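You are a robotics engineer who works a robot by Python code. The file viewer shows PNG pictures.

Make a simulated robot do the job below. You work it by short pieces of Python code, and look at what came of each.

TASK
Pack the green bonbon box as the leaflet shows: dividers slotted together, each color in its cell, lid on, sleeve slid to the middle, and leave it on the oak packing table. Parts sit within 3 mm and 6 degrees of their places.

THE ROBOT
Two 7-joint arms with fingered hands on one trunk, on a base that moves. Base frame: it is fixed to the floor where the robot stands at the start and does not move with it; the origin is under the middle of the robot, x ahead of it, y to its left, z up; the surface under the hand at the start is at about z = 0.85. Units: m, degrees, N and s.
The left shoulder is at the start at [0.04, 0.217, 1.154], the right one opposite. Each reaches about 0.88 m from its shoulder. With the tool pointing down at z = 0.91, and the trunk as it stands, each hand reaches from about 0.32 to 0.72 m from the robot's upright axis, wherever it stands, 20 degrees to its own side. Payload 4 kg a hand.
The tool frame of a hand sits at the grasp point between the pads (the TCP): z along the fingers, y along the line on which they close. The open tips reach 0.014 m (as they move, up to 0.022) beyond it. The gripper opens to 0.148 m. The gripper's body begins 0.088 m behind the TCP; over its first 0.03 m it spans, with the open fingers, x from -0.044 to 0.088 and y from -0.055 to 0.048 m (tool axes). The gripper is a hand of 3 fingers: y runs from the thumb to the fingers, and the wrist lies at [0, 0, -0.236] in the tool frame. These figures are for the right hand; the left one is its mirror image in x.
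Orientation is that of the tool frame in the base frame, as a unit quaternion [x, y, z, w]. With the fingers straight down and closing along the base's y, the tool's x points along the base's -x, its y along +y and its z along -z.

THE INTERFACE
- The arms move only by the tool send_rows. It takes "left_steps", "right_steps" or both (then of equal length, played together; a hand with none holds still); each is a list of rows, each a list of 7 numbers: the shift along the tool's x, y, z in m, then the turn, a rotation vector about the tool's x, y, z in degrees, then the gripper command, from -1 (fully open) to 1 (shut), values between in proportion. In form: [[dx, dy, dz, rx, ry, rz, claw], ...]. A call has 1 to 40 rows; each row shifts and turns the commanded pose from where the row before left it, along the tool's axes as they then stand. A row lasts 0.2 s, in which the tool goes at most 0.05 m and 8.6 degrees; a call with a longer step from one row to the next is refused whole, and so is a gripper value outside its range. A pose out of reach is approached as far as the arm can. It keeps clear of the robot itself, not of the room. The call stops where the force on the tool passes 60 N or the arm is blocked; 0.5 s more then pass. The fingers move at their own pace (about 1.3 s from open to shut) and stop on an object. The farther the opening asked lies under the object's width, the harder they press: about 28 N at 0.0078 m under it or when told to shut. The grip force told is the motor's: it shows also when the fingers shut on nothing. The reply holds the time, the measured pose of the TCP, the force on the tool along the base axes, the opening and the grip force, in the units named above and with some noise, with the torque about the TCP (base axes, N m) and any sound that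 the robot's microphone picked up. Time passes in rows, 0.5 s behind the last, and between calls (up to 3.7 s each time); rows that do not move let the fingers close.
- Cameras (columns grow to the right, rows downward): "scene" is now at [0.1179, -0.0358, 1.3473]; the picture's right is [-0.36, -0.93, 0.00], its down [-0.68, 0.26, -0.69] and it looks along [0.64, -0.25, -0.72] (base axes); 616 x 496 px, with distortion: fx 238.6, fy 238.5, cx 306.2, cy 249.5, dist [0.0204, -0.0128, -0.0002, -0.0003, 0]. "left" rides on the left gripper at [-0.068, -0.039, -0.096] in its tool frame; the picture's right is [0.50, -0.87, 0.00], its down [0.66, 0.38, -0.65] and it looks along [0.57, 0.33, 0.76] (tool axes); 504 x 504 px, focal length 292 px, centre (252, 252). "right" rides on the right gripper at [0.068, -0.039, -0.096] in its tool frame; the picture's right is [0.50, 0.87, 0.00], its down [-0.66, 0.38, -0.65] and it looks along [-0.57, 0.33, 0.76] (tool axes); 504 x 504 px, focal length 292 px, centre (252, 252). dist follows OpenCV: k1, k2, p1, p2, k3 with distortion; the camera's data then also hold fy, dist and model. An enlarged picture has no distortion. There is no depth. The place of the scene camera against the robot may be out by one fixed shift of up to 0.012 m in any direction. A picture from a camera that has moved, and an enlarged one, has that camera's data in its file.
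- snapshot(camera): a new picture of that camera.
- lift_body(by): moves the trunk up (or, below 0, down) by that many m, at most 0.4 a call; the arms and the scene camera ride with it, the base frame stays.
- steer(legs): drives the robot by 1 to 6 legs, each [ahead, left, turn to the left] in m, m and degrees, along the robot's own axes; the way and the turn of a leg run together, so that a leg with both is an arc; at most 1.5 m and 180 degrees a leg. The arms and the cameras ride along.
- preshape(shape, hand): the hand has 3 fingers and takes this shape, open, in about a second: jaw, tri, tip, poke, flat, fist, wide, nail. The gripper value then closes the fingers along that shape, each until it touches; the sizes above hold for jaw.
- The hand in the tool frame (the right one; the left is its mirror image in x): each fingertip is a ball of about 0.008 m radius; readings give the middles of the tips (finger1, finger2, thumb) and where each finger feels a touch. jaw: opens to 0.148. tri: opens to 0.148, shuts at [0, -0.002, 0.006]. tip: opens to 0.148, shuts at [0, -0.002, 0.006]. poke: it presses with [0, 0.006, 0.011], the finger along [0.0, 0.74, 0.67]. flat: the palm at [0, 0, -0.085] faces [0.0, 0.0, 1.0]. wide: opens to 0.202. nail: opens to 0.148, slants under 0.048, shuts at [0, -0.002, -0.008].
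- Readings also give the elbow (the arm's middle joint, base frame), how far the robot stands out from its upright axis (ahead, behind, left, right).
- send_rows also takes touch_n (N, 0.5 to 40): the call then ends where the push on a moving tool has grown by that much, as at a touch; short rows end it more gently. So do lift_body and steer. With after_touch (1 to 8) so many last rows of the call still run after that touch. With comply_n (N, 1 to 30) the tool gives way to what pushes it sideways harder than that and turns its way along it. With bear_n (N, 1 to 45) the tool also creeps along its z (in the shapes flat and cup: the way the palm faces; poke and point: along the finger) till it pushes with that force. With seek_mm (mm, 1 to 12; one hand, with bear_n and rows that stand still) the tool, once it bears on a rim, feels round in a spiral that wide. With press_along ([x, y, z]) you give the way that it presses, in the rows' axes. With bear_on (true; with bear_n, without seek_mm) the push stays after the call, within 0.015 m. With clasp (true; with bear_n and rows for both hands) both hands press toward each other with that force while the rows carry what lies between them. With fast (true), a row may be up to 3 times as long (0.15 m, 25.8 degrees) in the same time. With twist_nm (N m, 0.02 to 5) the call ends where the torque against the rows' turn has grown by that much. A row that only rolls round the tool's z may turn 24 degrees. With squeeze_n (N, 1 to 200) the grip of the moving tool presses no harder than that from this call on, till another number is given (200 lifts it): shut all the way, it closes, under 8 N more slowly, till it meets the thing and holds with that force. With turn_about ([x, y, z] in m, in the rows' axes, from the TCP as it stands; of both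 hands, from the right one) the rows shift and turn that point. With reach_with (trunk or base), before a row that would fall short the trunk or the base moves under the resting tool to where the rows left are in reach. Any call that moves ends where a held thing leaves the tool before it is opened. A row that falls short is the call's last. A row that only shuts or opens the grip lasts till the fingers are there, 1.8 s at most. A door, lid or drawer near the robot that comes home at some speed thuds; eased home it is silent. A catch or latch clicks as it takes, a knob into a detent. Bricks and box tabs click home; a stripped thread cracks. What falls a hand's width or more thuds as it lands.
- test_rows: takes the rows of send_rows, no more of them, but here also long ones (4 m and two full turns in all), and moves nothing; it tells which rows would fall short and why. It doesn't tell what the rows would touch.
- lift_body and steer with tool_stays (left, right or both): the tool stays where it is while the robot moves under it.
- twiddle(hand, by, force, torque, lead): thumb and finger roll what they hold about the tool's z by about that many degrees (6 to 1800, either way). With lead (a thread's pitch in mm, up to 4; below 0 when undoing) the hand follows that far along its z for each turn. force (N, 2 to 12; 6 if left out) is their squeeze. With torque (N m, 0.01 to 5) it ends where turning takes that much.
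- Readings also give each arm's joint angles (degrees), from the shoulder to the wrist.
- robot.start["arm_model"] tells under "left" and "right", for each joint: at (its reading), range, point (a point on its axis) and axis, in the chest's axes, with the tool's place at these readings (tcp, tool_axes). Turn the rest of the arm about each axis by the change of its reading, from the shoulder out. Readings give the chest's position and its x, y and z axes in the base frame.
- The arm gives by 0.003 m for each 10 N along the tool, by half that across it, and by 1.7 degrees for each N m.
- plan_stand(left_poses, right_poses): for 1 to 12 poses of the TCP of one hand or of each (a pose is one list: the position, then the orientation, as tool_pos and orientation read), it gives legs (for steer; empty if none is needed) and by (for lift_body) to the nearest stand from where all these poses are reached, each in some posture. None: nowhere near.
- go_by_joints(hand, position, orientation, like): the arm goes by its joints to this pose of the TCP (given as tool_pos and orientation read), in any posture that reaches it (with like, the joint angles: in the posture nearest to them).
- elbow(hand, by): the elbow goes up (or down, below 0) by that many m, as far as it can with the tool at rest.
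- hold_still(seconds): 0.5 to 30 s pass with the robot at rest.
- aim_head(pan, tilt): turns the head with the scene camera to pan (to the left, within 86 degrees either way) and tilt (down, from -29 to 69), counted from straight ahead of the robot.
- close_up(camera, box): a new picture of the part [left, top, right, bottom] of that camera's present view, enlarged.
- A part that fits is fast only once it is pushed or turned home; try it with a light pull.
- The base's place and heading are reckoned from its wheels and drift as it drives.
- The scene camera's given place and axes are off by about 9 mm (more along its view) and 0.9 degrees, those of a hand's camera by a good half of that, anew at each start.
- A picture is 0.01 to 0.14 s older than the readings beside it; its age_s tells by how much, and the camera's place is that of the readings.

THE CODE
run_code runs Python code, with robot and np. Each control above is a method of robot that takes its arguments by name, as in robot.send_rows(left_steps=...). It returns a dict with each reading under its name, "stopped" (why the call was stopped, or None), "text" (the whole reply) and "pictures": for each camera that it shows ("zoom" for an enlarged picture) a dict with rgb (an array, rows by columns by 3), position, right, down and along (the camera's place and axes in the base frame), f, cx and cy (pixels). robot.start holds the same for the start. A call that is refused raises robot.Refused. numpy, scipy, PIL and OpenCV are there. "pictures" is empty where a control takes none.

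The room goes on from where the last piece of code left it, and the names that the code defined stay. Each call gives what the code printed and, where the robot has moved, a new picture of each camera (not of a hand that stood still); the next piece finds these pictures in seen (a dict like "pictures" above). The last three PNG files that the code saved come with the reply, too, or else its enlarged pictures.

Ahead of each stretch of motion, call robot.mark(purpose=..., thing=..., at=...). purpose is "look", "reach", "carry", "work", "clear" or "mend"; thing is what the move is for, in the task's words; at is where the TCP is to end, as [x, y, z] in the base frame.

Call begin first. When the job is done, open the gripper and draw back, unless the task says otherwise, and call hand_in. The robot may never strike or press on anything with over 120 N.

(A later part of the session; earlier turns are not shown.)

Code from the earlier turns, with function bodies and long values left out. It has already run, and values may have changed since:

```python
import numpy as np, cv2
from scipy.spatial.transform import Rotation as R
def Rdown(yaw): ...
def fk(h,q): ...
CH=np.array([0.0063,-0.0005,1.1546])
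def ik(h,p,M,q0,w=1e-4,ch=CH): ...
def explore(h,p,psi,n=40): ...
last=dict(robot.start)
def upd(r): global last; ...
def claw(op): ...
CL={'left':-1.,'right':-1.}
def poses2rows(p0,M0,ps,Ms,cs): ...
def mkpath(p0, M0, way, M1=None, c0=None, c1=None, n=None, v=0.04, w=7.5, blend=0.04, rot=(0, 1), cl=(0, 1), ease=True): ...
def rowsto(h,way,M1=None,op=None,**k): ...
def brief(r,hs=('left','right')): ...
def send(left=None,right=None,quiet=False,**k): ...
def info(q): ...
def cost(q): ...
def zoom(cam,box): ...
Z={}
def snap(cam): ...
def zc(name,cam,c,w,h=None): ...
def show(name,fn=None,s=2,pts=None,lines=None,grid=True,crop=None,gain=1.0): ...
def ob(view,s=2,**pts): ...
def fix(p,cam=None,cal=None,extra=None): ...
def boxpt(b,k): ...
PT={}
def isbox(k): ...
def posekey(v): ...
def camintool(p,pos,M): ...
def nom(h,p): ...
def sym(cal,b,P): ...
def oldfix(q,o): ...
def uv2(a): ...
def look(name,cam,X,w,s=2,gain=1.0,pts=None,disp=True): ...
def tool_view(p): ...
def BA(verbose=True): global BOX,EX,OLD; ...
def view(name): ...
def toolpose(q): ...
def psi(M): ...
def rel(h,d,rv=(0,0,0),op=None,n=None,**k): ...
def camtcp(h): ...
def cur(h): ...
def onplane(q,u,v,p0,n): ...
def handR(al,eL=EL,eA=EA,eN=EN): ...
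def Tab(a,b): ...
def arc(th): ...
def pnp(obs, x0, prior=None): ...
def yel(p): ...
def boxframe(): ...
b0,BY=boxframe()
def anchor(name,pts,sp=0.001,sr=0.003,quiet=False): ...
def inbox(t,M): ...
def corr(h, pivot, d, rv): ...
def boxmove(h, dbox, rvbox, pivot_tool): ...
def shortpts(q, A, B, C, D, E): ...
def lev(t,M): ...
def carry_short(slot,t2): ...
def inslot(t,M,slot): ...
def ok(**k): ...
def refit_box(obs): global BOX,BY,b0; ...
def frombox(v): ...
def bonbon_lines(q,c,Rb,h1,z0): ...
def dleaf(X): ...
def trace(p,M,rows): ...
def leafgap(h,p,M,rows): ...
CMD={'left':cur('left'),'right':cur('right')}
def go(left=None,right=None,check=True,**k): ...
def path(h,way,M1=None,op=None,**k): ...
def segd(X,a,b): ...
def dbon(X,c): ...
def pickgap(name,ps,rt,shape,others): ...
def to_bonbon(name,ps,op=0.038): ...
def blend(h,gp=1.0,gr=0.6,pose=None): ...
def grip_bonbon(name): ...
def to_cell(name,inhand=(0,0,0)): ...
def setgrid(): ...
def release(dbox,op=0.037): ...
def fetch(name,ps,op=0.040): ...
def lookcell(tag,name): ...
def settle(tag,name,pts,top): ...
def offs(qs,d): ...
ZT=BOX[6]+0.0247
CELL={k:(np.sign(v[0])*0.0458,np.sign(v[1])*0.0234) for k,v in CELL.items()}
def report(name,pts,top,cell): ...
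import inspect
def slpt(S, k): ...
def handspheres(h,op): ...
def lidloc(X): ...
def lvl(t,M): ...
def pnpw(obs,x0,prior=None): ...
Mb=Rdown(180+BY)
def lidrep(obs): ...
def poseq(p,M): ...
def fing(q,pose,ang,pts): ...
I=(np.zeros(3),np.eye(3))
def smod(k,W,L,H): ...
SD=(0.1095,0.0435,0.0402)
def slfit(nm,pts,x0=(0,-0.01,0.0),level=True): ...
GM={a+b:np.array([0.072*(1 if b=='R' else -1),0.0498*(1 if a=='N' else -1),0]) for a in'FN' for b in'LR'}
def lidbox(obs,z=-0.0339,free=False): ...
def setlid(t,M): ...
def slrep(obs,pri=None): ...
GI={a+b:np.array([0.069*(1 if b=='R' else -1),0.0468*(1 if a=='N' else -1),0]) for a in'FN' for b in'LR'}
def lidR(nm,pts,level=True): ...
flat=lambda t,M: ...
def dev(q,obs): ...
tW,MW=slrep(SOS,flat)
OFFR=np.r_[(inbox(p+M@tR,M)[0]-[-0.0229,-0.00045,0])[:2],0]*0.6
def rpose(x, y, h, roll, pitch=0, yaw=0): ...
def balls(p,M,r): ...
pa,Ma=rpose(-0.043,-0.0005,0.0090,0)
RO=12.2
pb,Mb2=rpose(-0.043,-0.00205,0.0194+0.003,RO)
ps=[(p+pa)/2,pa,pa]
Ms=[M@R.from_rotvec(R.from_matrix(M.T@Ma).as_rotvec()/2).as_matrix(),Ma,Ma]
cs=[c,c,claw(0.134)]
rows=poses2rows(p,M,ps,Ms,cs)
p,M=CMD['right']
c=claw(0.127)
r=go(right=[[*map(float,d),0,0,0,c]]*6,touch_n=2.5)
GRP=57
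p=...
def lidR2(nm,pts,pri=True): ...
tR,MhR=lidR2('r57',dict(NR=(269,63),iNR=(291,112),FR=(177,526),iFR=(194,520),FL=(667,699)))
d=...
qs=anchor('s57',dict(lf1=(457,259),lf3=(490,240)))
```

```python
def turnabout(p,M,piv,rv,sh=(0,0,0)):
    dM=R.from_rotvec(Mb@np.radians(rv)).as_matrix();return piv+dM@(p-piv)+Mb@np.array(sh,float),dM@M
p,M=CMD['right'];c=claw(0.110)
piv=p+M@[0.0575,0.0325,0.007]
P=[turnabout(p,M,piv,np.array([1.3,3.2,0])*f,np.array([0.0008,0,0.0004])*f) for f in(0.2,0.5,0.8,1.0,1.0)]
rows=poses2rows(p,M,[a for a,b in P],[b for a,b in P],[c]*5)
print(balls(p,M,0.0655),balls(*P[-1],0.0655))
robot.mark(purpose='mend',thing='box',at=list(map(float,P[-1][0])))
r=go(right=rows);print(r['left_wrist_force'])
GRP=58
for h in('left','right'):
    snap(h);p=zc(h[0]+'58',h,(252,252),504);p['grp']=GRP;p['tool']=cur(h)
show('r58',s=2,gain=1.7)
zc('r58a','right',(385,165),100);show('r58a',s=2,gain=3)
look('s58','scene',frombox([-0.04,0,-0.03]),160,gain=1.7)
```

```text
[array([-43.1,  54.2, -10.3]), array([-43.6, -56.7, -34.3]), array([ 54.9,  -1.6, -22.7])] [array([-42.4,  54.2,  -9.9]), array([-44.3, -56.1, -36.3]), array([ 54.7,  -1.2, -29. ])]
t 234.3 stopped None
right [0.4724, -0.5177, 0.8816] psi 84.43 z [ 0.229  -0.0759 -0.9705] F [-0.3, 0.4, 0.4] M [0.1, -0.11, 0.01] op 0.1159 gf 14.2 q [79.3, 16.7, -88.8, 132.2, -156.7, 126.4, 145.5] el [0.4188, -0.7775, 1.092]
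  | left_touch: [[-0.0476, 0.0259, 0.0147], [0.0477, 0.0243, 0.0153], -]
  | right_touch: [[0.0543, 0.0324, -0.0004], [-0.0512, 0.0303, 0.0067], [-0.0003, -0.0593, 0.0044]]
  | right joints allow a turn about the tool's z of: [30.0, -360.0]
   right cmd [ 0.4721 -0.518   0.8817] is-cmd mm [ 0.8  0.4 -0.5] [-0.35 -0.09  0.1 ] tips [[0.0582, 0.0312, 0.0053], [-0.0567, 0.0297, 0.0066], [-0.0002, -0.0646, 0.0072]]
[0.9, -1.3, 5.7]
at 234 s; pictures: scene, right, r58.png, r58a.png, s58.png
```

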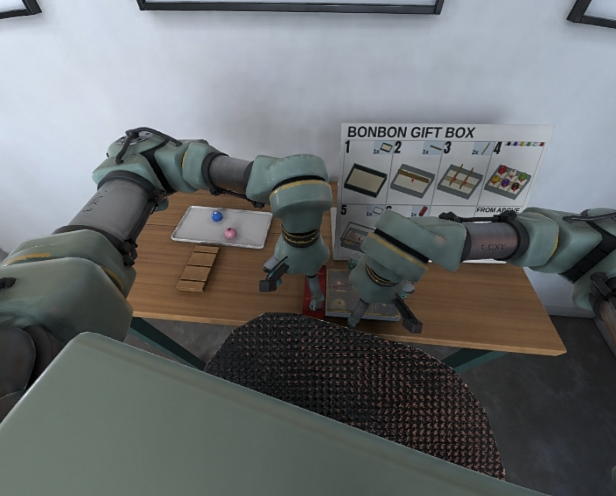

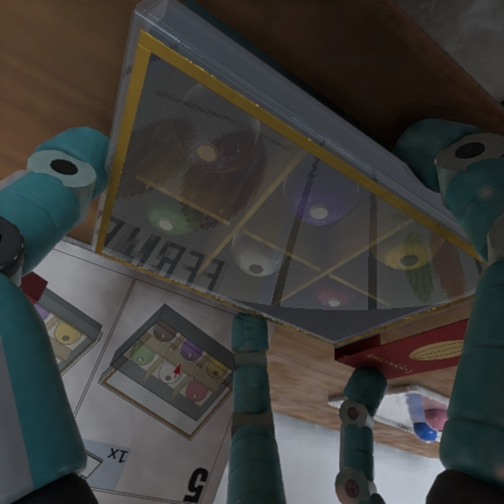

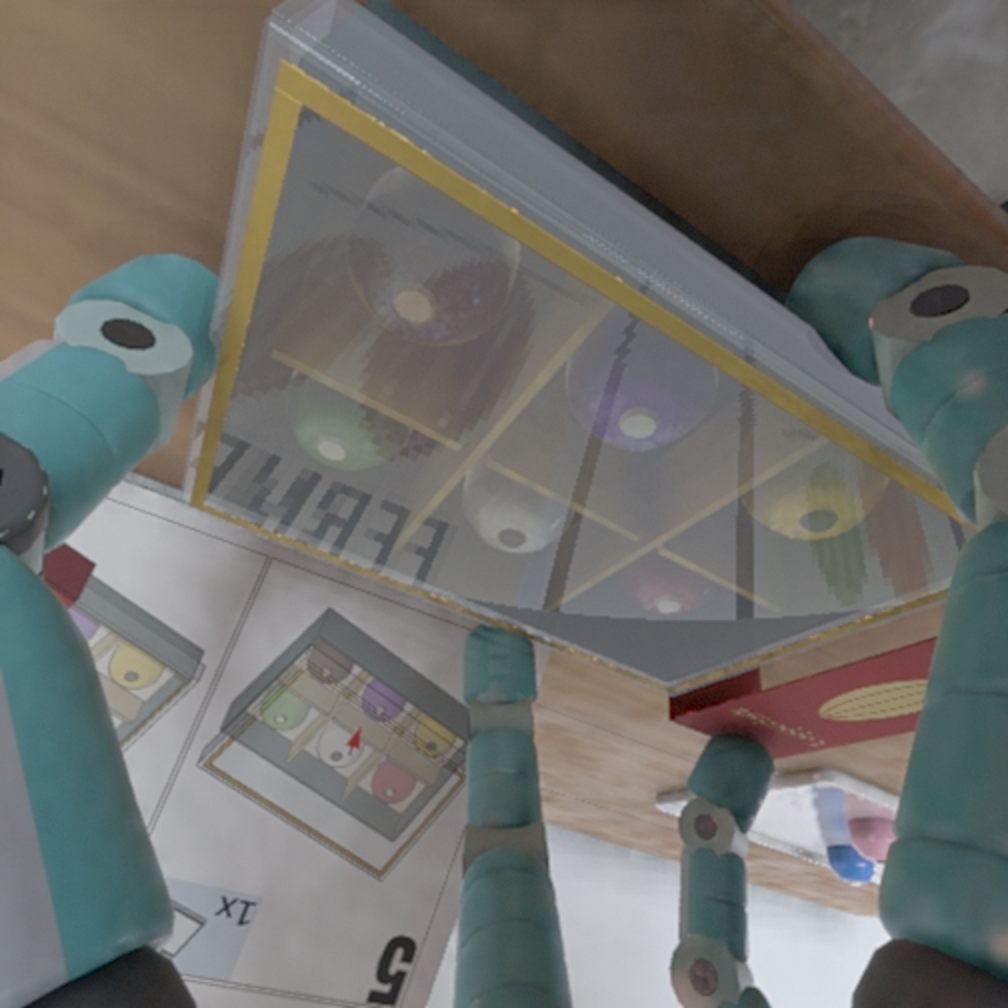

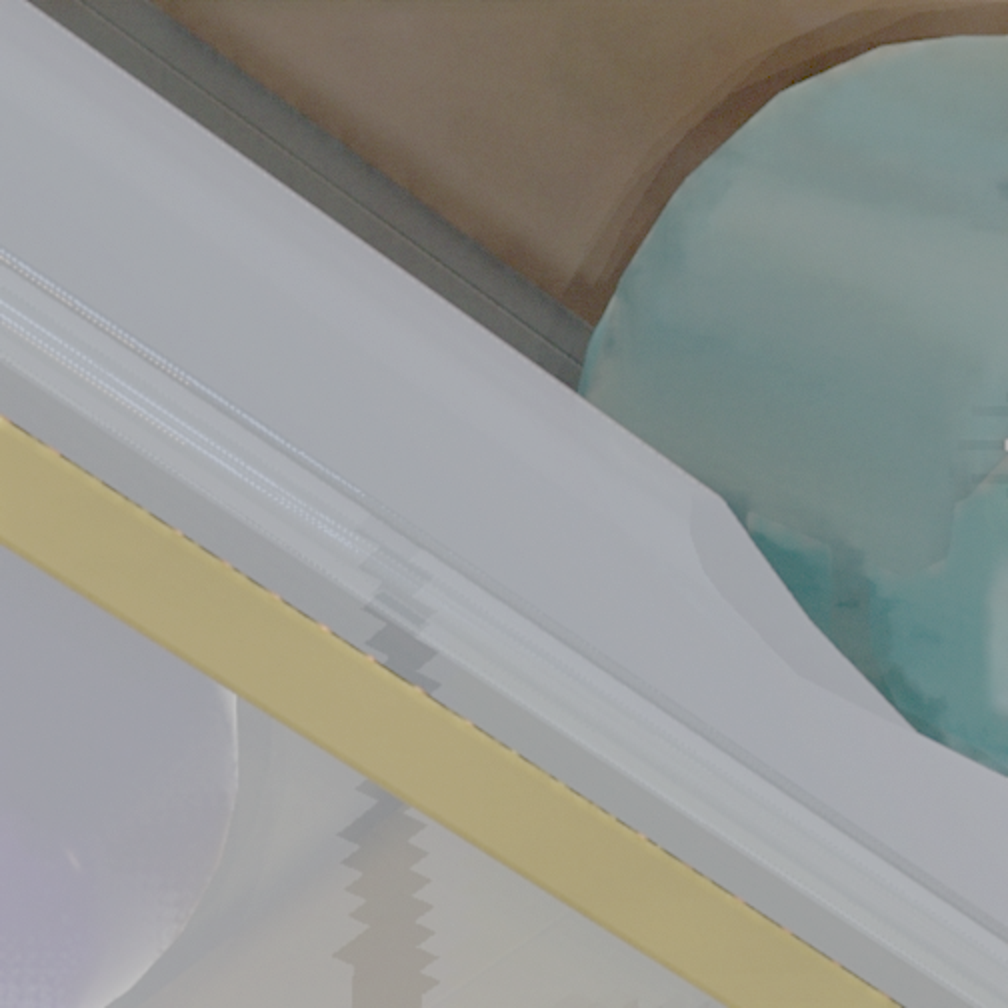

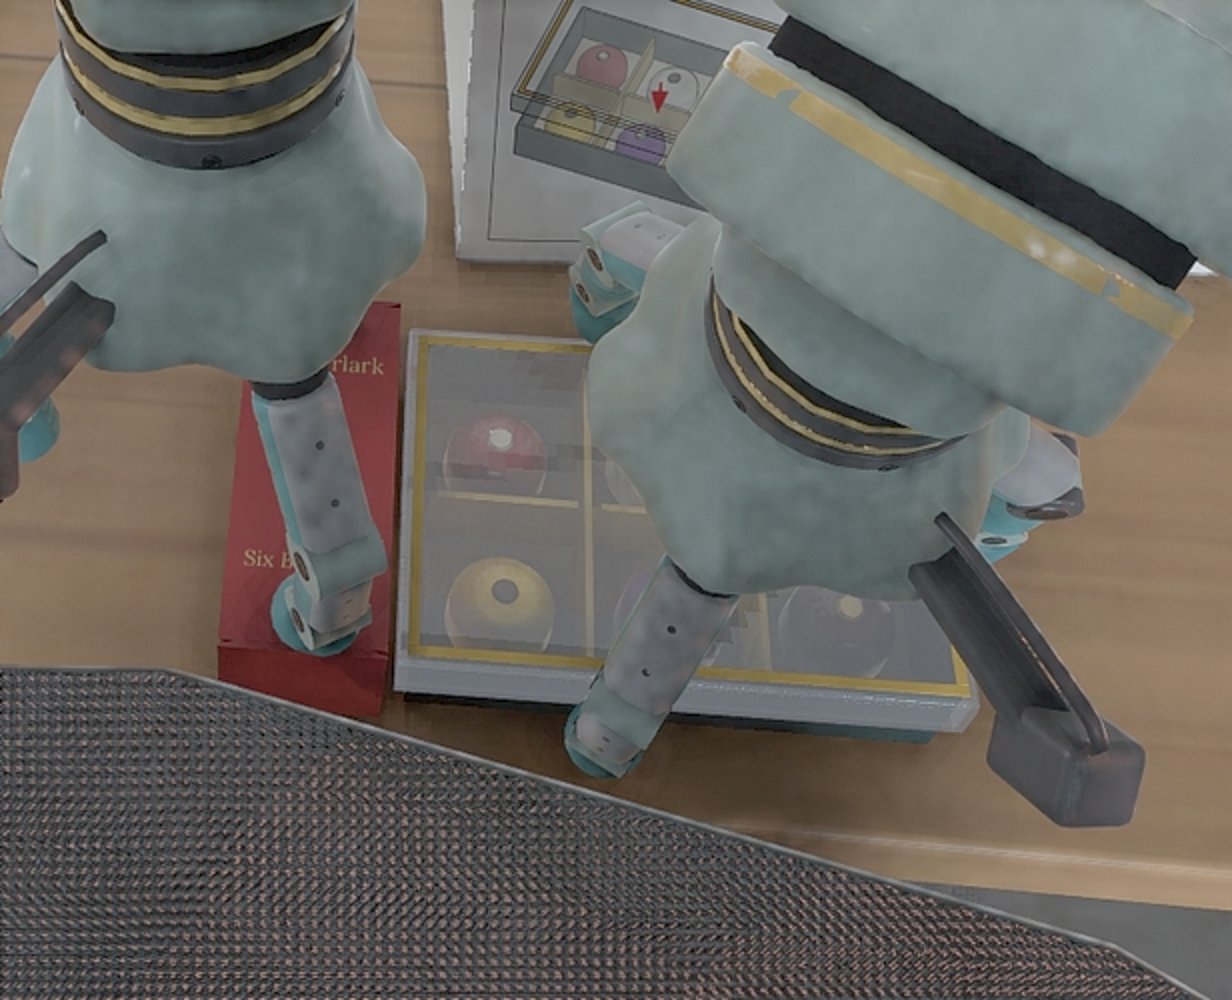

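```python
tR,MhR=lidR2('r58',dict(NR=(281,59),iNR=(302,108),FR=(190,505),iFR=(206,499),FL=(668,690)),pri=False)
tR7,MhR7=lidR2('r57',dict(NR=(269,63),iNR=(291,112),FR=(177,526),iFR=(194,520),FL=(667,699)),pri=False)
print('turn in hand',(MhR7.T@R.from_matrix(MhR@MhR7.T).as_rotvec(degrees=True)).round(2),(MhR7.T@(tR-tR7)*1000).round(1))
qs=anchor('s58',dict(lf1=(457,259),lf3=(490,240)))
print(dev(qs,dict(bBNL=(404,701,0.8508),bBNR=(927,743,0.8508))))
zc('l58a','left',(185,280),130);show('l58a',s=2,gain=2.2)
zc('s58a','scene',(365,315),90);show('s58a',s=2,gain=2.2)
```

```text
lid in right hand [ 0.1 14.5 -4.6] [-1.27  1.48  0.35] [ 0.1  1.   0.  -0.9 -0.  -1.5 -0.6  1.1  0.6 -0. ]
lid in right hand [-0.8 13.8 -5.8] [ 2.04  2.57 -0.15] [ 0.3  1.1 -0.1 -0.9 -0.1 -1.4 -0.9  0.9  0.9 -0.1]
turn in hand [-3.32 -1.08  0.44] [-0.7  0.6  1.3]
s58 extra [-0.1 -0.2  0.   0.9 -0.4 -0.1] res [-0. -0.  0. -0.]
[('bBNL', array([-96.3,  49.1,   0. ])), ('bBNR', array([45.4, 48.9,  0. ]))]
at 234 s; pictures: l58a.png, s58a.png
```

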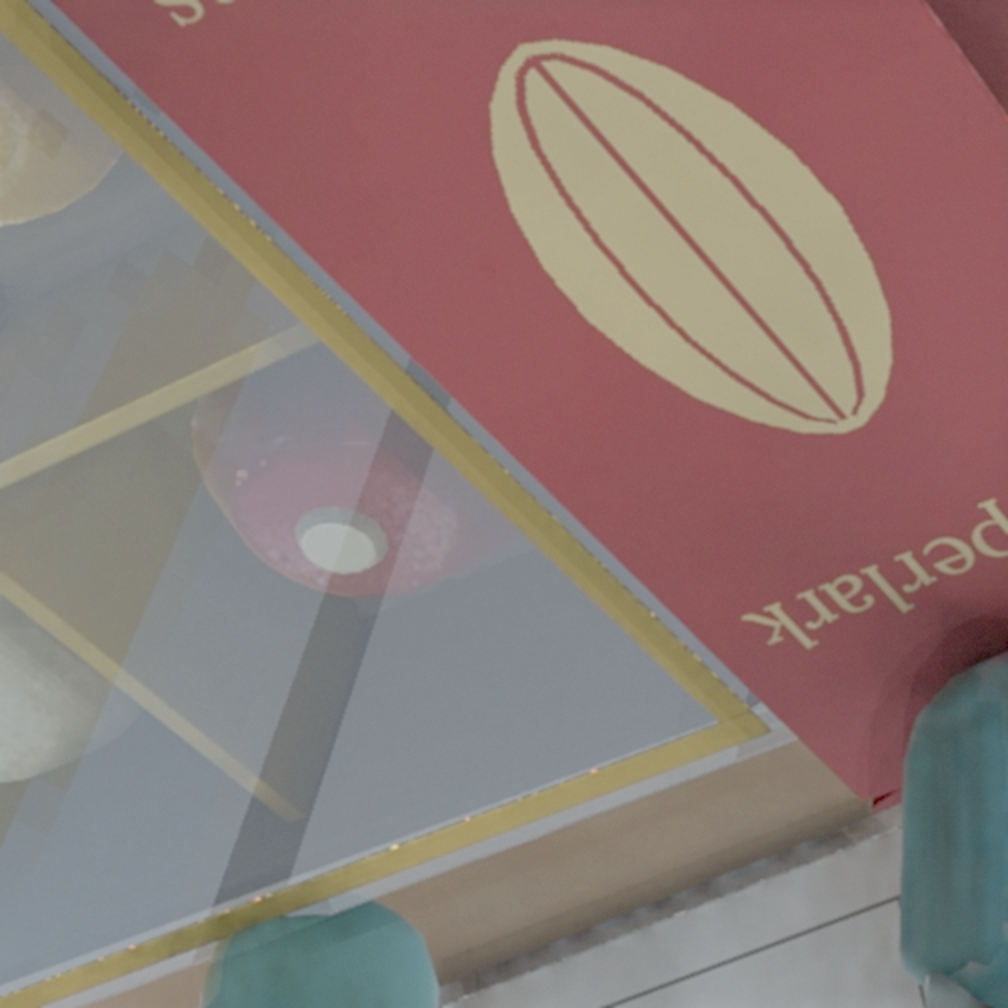

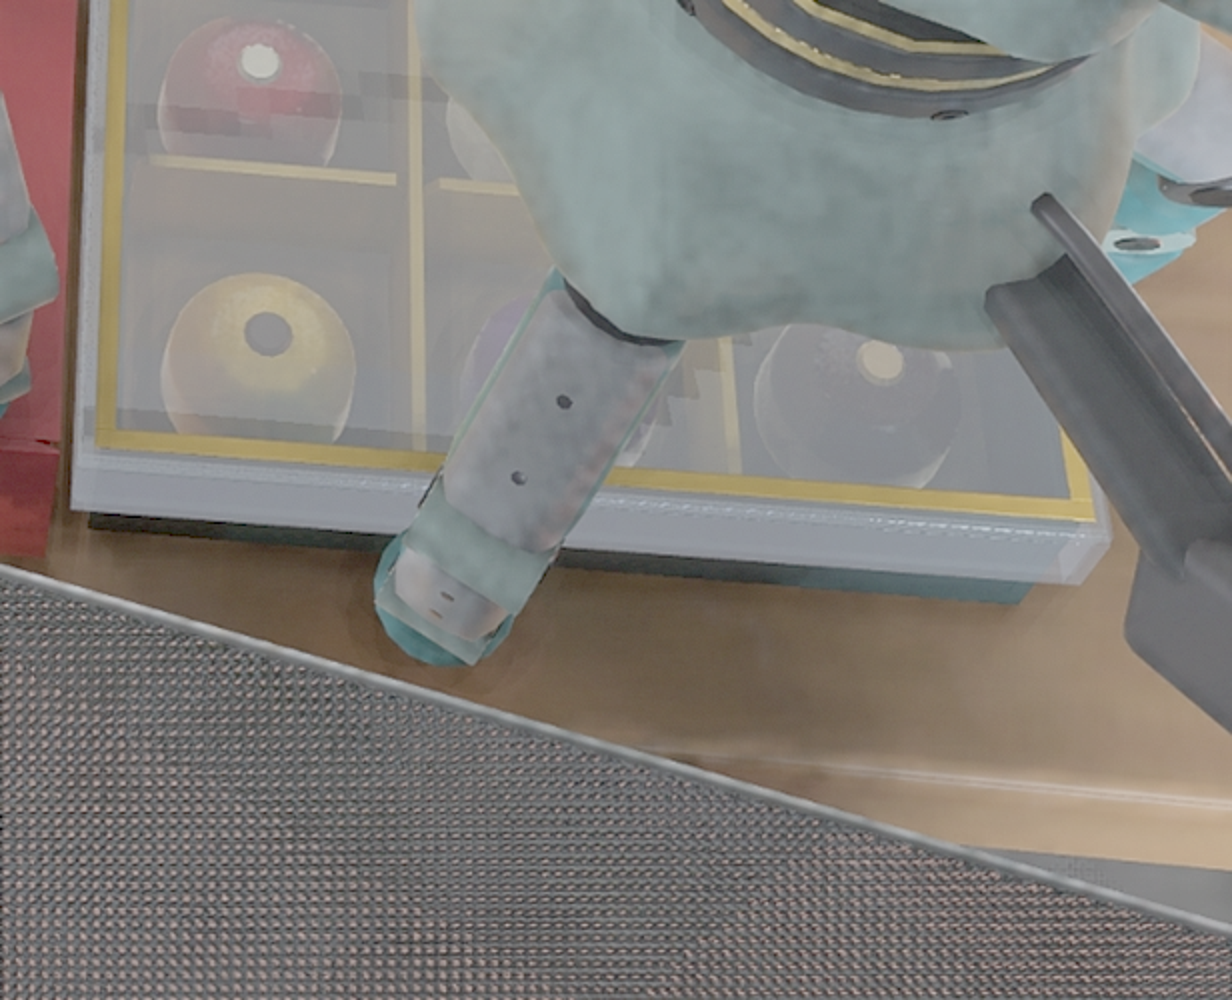

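```python
BOFF=dict(red=(-1.5,1.9),white=(0.7,-1.0),green=(2.4,1.2),yellow=(0.2,2.2),purple=(1.2,0.6),brown=(1.3,-0.9))
def setbon(cx,cy,yaw=0):
    Rz=R.from_rotvec([0,0,np.radians(yaw)]).as_matrix()
    for k,o in BOFF.items(): PT['B'+k]=frombox(np.array([cx,cy,0])+Rz@[CELL[k][0]+o[0]/1000,CELL[k][1]+o[1]/1000,-(ZT-0.8508)])
setbon(-0.02545,0.00025,-0.08)
for k,v in dict(sTNR=('TNR',),sTFR=('TFR',)).items(): PT[k]=tW+MW@smod(v[0],*SD)
qr=anchor('r58',dict(Bbrown=(413,305),Bgreen=(331,448),Bpurple=(638,423),Bwhite=(511,538),Byellow=(818,519),Bred=(668,605),sTNR=(671,720)),sp=0.002,sr=0.006)
ql=anchor('l58a',dict(Bred=(338,548),sTNR=(874,806)),sp=0.0015,sr=0.002)
qs2=anchor('s58a',dict(Bred=(260,61),Byellow=(269,334),Bbrown=(881,361)))
SK={'sk'+k:np.array([np.sign(v[0])*0.0738,np.sign(v[1])*0.052,0.0175]) for k,v in GM.items()}
OR=[(qr,GM['NR'],(281,59)),(qr,GI['NR'],(302,108)),(qr,GM['FR'],(190,505)),(qr,GM['FL'],(668,690))]
OS=[(qs2,GM['NL'],(96,446)),(qs2,GM['NR'],(1094,521)),(qs2,SK['skNL'],(71,509)),(qs2,SK['skNR'],(1080,584)),(qs,GM['FL'],(417,335))]
OL=[(ql,GM['FL'],(769,731))]
def lidfree(obs):
    t,M,res,sd=pnpw(obs,(frombox([-0.025,0,-0.034]),Mb))
    print('lid top in box',(inbox(t,M)[0]*1000).round(1),'rot',(Mb.T@R.from_matrix(M@Mb.T).as_rotvec(degrees=True)).round(2),res)
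    print({k:(inbox(t+M@v,M)[0]*1000).round(1).tolist() for k,v in GM.items()});return t,M
t1,M1=lidfree(OR+OS+OL)
pa,Ma=toolpose(qr)
for v in last['right_fingertips']+last['right_touch']: print((inbox(pa+Ma@np.array(v),Ma)[0]*1000).round(1))
```

```text
r58 extra [-0.4  1.3 -0.1 -1.7  2.6  2.9] res [-0.2 -0.7  0.5  0.5 -0.4  0.4  0.1  0.  -0.   0.6  0.3 -0.8 -0.1  0.2]
l58a extra [-0.7  1.9  1.8 -0.8  1.5  5.9] res [ 1.4 -2.1 -1.4  2.1]
s58a extra [-0.2 -0.5  0.1  0.9 -1.2 -0.9] res [-0.6  0.8  0.2 -1.   0.4  0.1]
lid top in box [-27.1   1.  -36.4] rot [-1.22  1.11  0.4 ] [-1.2 -0.7 -0.9 -2.  -1.3 -0.1  1.3  0.9 -1.9 -1.3  0.3 -0.3 -0.6 -1.2 -0.6  0.1 -0.8 -0.6  5.  -0.8]
{'FL': [-98.7, -49.3, -34.0], 'FR': [45.2, -48.3, -36.8], 'NL': [-99.5, 50.3, -36.1], 'NR': [44.5, 51.2, -38.9]}
[-42.5  54.5 -11.3]
[-42.6 -57.5 -37. ]
[ 52.5  -3.  -28. ]
[-44.   52.  -17.7]
[-43.1 -52.2 -35.6]
[ 47.   -2.5 -30.4]
at 234 s; pictures: none, as the robot has not moved
```

```python
p,M=CMD['right'];c=CL['right']
pv1=frombox([-0.027,-0.052,-0.030]);pv2=frombox([0.0453,0,0])
P=[turnabout(p,M,pv1,[0.5,0,0]),turnabout(p,M,pv1,[1.0,0,0])]
P+=[turnabout(*P[1],pv2,[0,-1.45*f,0]) for f in(0.3,0.7,1.0)]
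rows=poses2rows(p,M,[a for a,b in P],[b for a,b in P],[c]*5)
print(balls(p,M,0.0655),balls(*P[1],0.0655),balls(*P[-1],0.0655))
robot.mark(purpose='carry',thing='box',at=list(map(float,P[-1][0])))
r=go(right=rows);print(r['left_wrist_force'])
GRP=59
for h in('left','right'):
    snap(h);p=zc(h[0]+'59',h,(252,252),504);p['grp']=GRP;p['tool']=cur(h)
show('r59',s=2,gain=1.7)
zc('l59a','left',(185,280),130);show('l59a',s=2,gain=2.2)
look('s59','scene',frombox([-0.04,0,-0.03]),160,gain=1.7,disp=False)
zc('s59a','scene',(365,315),90);show('s59a',s=2,gain=2.2)
```

```text
[array([-42.4,  54.2,  -9.9]), array([-44.3, -56.1, -36.3]), array([ 54.7,  -1.2, -29. ])] [array([-42.4,  53.9,  -8. ]), array([-44.3, -56. , -36.4]), array([ 54.7,  -1.2, -28.1])] [array([-42.1,  53.9, -10.2]), array([-43.3, -56. , -38.6]), array([ 55.5,  -1.2, -27.9])]
t 235.8 stopped None
right [0.4715, -0.5198, 0.8839] psi 84.14 z [ 0.2575 -0.0505 -0.965 ] F [-0.4, -0.2, 5.9] M [0.24, -0.37, 0.04] op 0.1119 gf 12.0 q [78.8, 17.9, -88.3, 133.9, -158.0, 125.6, 146.4] el [0.4112, -0.7828, 1.0872]
  | left_touch: [[-0.0486, 0.0242, 0.0146], [0.0466, 0.0258, 0.0154], -]
  | right_touch: [[0.0521, 0.0323, 0.0028], [-0.05, 0.031, 0.0131], [-0.0001, -0.056, 0.0058]]
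  | right joints allow a turn about the tool's z of: [30.0, -360.0]
   right cmd [ 0.472  -0.5187  0.8822] is-cmd mm [-0.2 -1.1  1.6] [-0.53 -0.56  0.18] tips [[0.056, 0.0313, 0.0068], [-0.0509, 0.0303, 0.0061], [-0.0002, -0.0617, 0.0067]]
[0.1, -0.1, 6.4]
at 236 s; pictures: scene, right, r59.png, l59a.png, s59a.png
```

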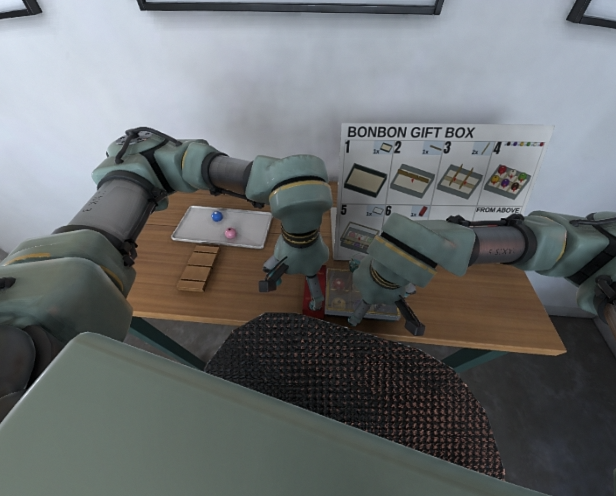

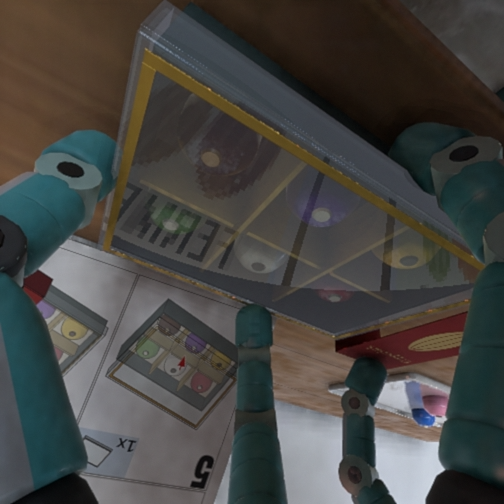

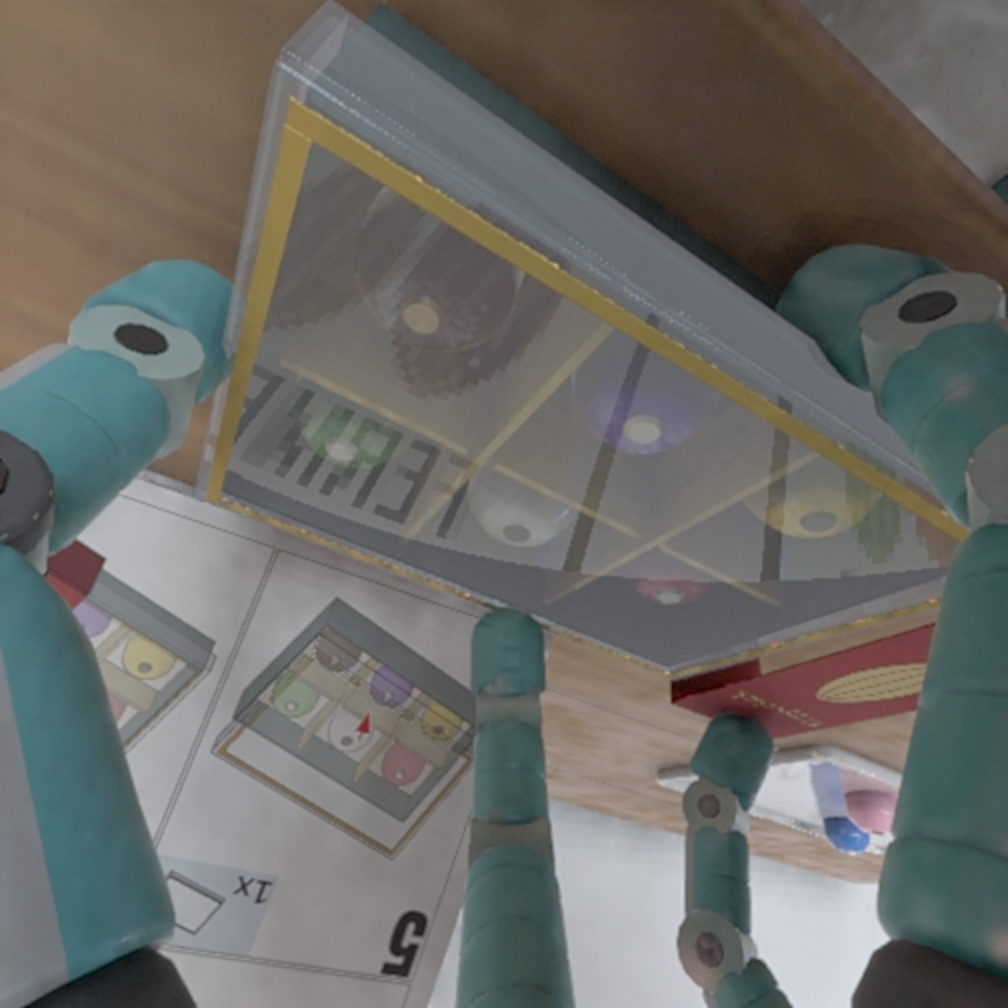

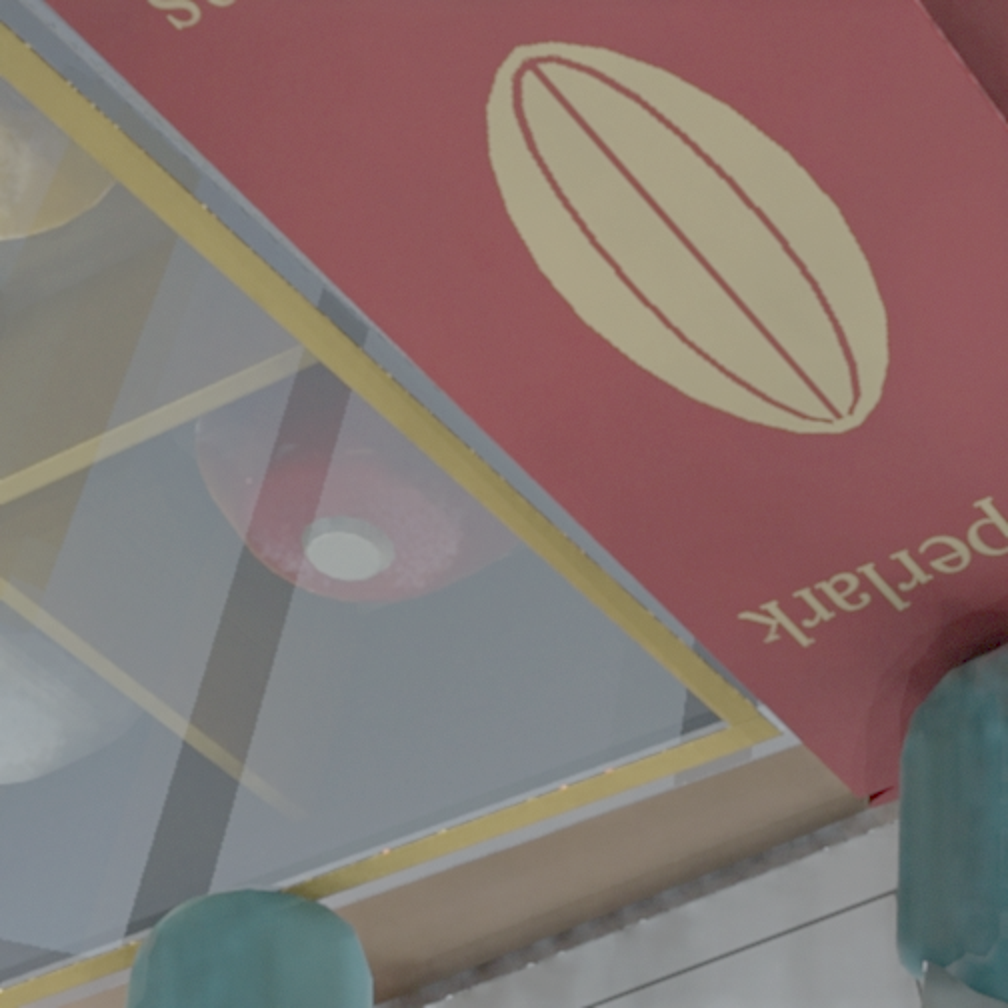

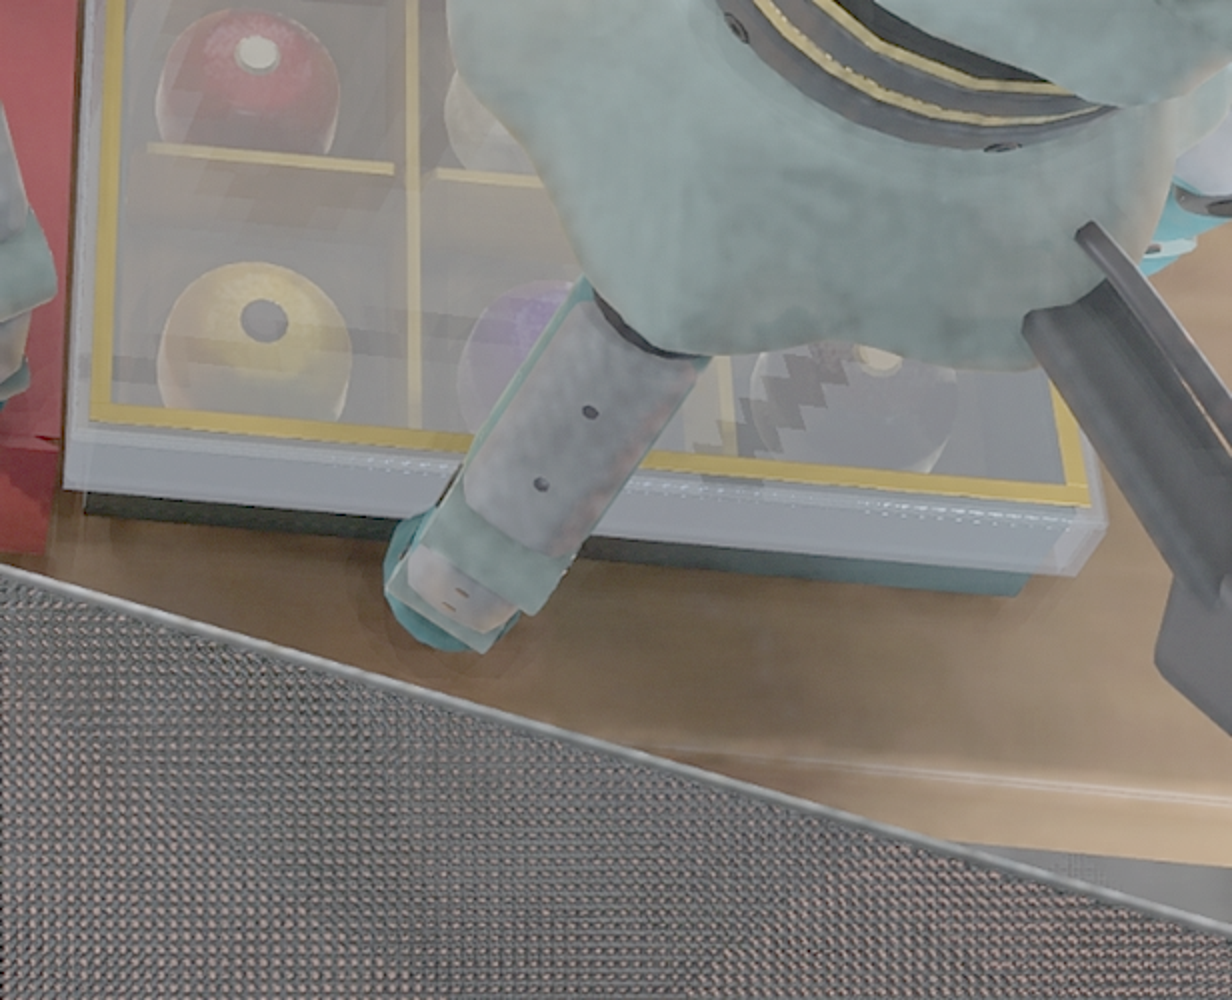

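```python
qs=anchor('s59',dict(lf1=(457,259),lf3=(490,240)),quiet=True)
show('s59',s=2,gain=1.7)
ex=np.array([-0.1,-0.2,0,0.9,-0.4,-0.1])/1000
qs2=fix(Z['s59a'],extra=ex);q58=fix(Z['s58a'],extra=ex)
print('58',dev(q58,dict(bBNL=(89,527,0.8508),bBNR=(1020,603,0.8508),red=(260,61,ZT),yellow=(269,334,ZT))))
print('59',dev(qs2,dict(bBNL=(84,514,0.8508),bBNR=(1018,596,0.8508),red=(256,52,ZT),yellow=(264,320,ZT))))
zc('r59a','right',(385,165),100);show('r59a',s=2,gain=3)
zc('r59b','right',(175,42),84);show('r59b',s=2,gain=3)
```

```text
58 [('bBNL', array([-96.2,  49. ,   0. ])), ('bBNR', array([45.7, 48.9,  0. ])), ('red', array([-72.6, -21.6, -24.7])), ('yellow', array([-71.1,  26.2, -24.7]))]
59 [('bBNL', array([-97.1,  47.5,   0. ])), ('bBNR', array([45.7, 48.4,  0. ])), ('red', array([-73.2, -22.7, -24.7])), ('yellow', array([-71.9,  24.4, -24.7]))]
at 236 s; pictures: s59.png, r59a.png, r59b.png
```

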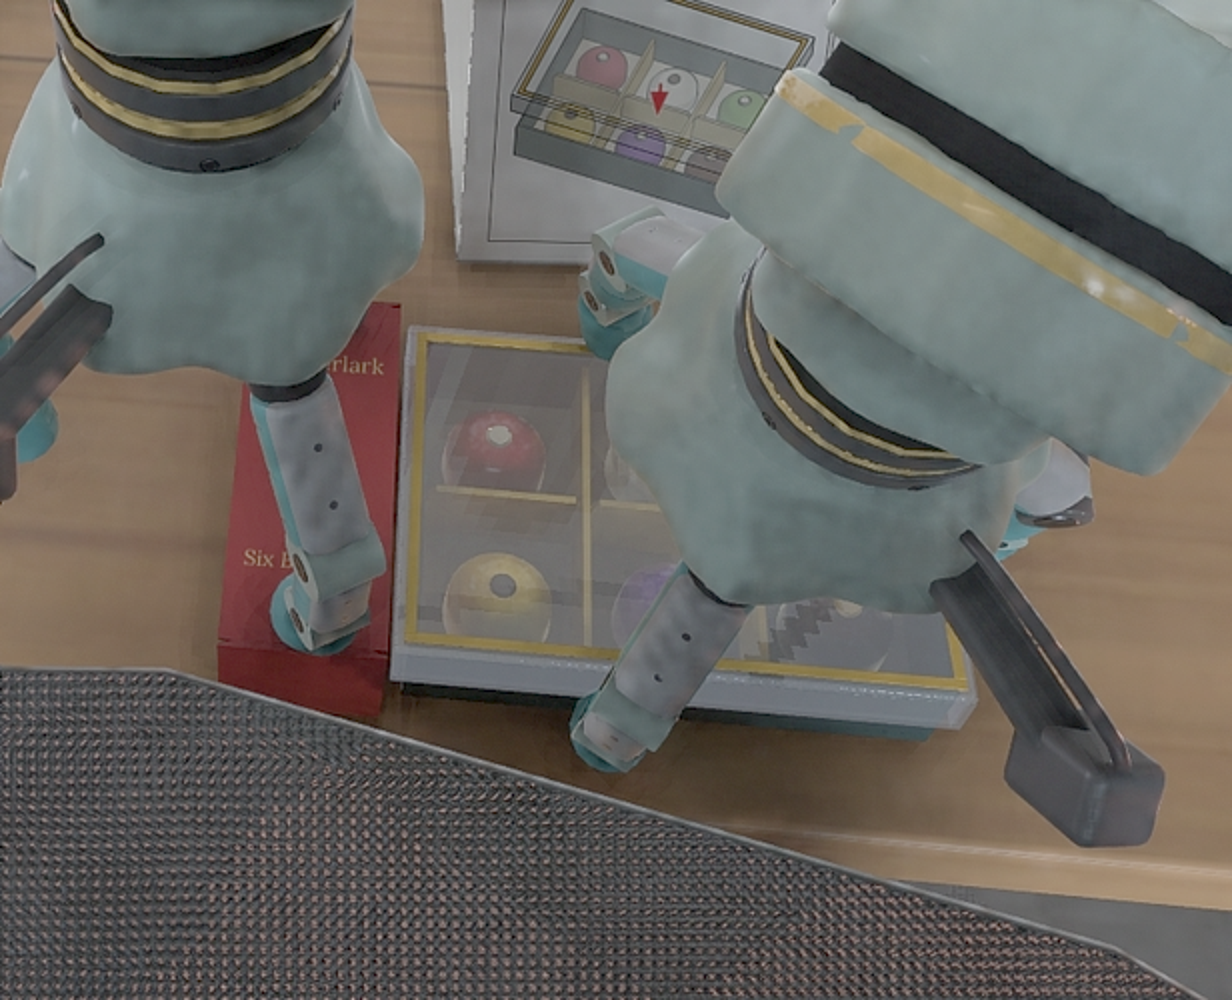

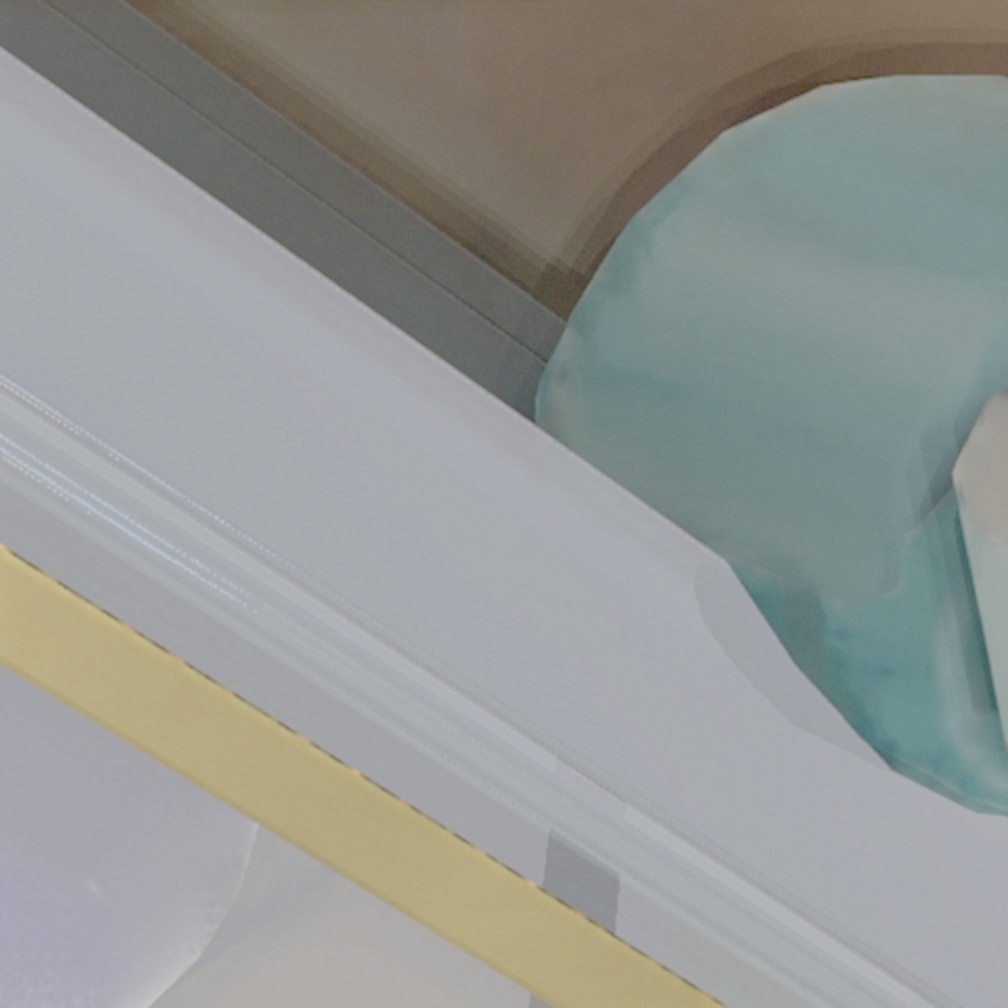

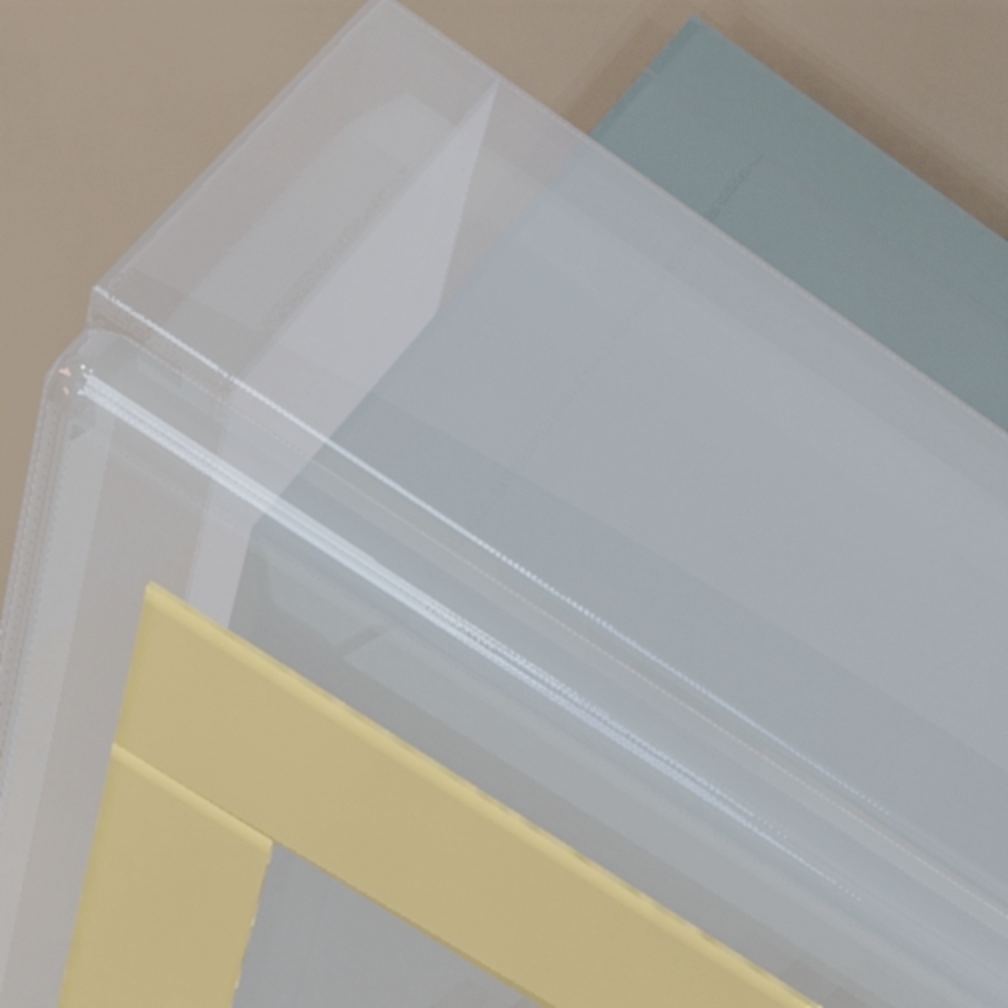

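```python
SH=0.032
pA,MA=rpose(-0.0387,-0.0015,0.0158,5.25)
pB,MB2=rpose(-0.0387,-0.0015+SH,0.0150,5.25)
pC,MC=rpose(-0.0387,-0.0025+SH,0.0098,10.7)
pD,MD2=rpose(-0.0387-0.016,-0.0025+SH,0.0098+0.002,10.7,pitch=-1.4)
print(balls(pA,MA,0.078),balls(pB,MB2,0.0655),balls(pC,MC,0.065),balls(pD,MD2,0.065),sep='\n')
p,M=CMD['right'];pl,Ml=CMD['left']
rr=poses2rows(p,M,[pA,pB,pC,pD],[MA,MB2,MC,MD2],[-0.6]*4)
pl1=pl+Mb@[0,SH,0]
rl=poses2rows(pl,Ml,[pl,pl1,pl1,pl1],[Ml]*4,[CL['left']]*4)
print(robot.test_rows(left_steps=rl,right_steps=rr)['text'])
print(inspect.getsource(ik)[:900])
```

```text
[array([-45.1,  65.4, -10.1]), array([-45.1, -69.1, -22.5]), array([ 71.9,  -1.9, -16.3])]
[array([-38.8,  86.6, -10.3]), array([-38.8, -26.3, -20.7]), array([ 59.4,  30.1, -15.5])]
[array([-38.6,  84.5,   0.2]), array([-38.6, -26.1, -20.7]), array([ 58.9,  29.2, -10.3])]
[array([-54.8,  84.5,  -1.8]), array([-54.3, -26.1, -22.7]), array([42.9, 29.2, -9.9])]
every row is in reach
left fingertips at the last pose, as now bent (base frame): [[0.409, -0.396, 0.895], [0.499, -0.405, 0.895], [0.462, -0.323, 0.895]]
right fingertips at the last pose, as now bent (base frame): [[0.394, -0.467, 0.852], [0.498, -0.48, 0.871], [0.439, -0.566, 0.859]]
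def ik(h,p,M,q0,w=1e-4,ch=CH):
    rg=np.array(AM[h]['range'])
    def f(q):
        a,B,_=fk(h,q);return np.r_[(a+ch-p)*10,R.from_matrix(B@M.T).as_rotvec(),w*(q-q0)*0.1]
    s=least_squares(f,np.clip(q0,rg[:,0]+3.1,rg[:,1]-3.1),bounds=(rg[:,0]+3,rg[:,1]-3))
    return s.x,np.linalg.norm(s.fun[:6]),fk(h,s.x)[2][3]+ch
at 236 s; pictures: scene
```

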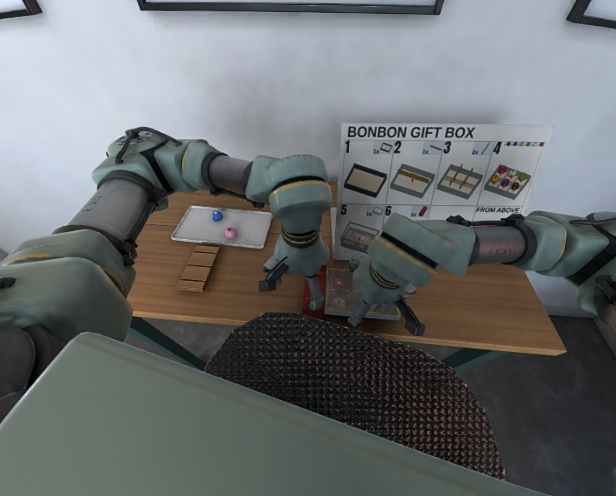

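```python
ch=np.array(last['chest position']);print(ch,CH)
for h,a,B in(('left',pl1,Ml),('right',pC,MC),('right',pD,MD2)):
    q0=np.array(last[h+'_joint angles']);a0,B0,_=fk(h,q0);off=CMD[h][0]-a0
    print(h,[np.round(v,3) for v in ik(h,a,B,q0,ch=off)[:2]])
c=claw(0.140)
p1=p+[0,0,0.002]
rows=poses2rows(p,M,[p+[0,0,0.001],p1,p1],[M]*3,[claw(0.128),c,c])
rows+=mkpath(p1,M,[pA],MA,c,c,n=5)
for a,B,op in trace(p,M,rows): print(balls(a,B,op/2+0.008))
robot.mark(purpose='mend',thing='box',at=list(map(float,pA)))
r=go(right=rows,squeeze_n=4);print(r['left_wrist_force'])
GRP=60
for h in('left','right'):
    snap(h);p=zc(h[0]+'60',h,(252,252),504);p['grp']=GRP;p['tool']=cur(h)
show('r60',s=2,gain=1.7)
look('s60','scene',frombox([-0.04,0,-0.03]),160,gain=1.7)
```

```text
[ 0.1404 -0.3783  1.1558] [ 0.0063 -0.0005  1.1546]
left [array([  64.374,   27.315,  -63.848,  141.   , -161.   ,  156.263,  124.733]), np.float64(0.007)]
right [array([  74.073,   15.389,  -86.325,  134.021, -160.279,  133.898,  161.357]), np.float64(0.0)]
right [array([  73.636,   13.661,  -85.643,  132.577, -160.601,  133.271,  161.798]), np.float64(0.0)]
[array([-45.3,  59.3,  -9.7]), array([-46.6, -61.4, -40.9]), array([ 61.9,  -1.2, -29.1])]
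[array([-48.3,  64.3,  -9.3]), array([-49.7, -66.4, -43.1]), array([ 67.9,  -1.2, -30.3])]
[array([-48.3,  64.3,  -9.3]), array([-49.7, -66.4, -43.1]), array([ 67.9,  -1.2, -30.3])]
[array([-47.9,  64.6,  -9.4]), array([-49.1, -66.9, -40.5]), array([ 68.5,  -1.3, -28.6])]
[array([-47.1,  65. ,  -9.5]), array([-47.9, -67.6, -35.4]), array([ 69.5,  -1.5, -25.1])]
[array([-46.3,  65.2,  -9.8]), array([-46.8, -68.3, -30.2]), array([ 70.5,  -1.7, -21.5])]
[array([-45.5,  65.4, -10. ]), array([-45.6, -68.9, -25.1]), array([ 71.5,  -1.8, -18. ])]
[array([-45.1,  65.4, -10.1]), array([-45.1, -69.1, -22.5]), array([ 72. ,  -1.9, -16.3])]
t 237.8 stopped None
right [0.4729, -0.5239, 0.874] psi 84.16 z [ 0.0916 -0.0067 -0.9958] F [0.5, 0.2, -0.3] M [-0.01, 0.04, -0.01] op 0.1417 gf 0.1 q [75.7, 19.9, -83.9, 126.6, -148.4, 122.8, 139.4] el [0.3985, -0.7929, 1.0723]
  | left_touch: [[-0.0466, 0.0244, 0.0147], [0.0473, 0.0259, 0.0147], -]
  | right joints allow a turn about the tool's z of: [50.0, -350.0]
   right cmd [ 0.4732 -0.5231  0.8731] is-cmd mm [-0.2 -0.1  0.6] [-0.2  -0.21 -0.09] tips [[0.0679, 0.0391, 0.0064], [-0.0686, 0.0385, 0.0058], [-0.0002, -0.0789, 0.0057]]
[-1.2, 0.2, 7.7]
at 238 s; pictures: scene, right, r60.png, s60.png
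```

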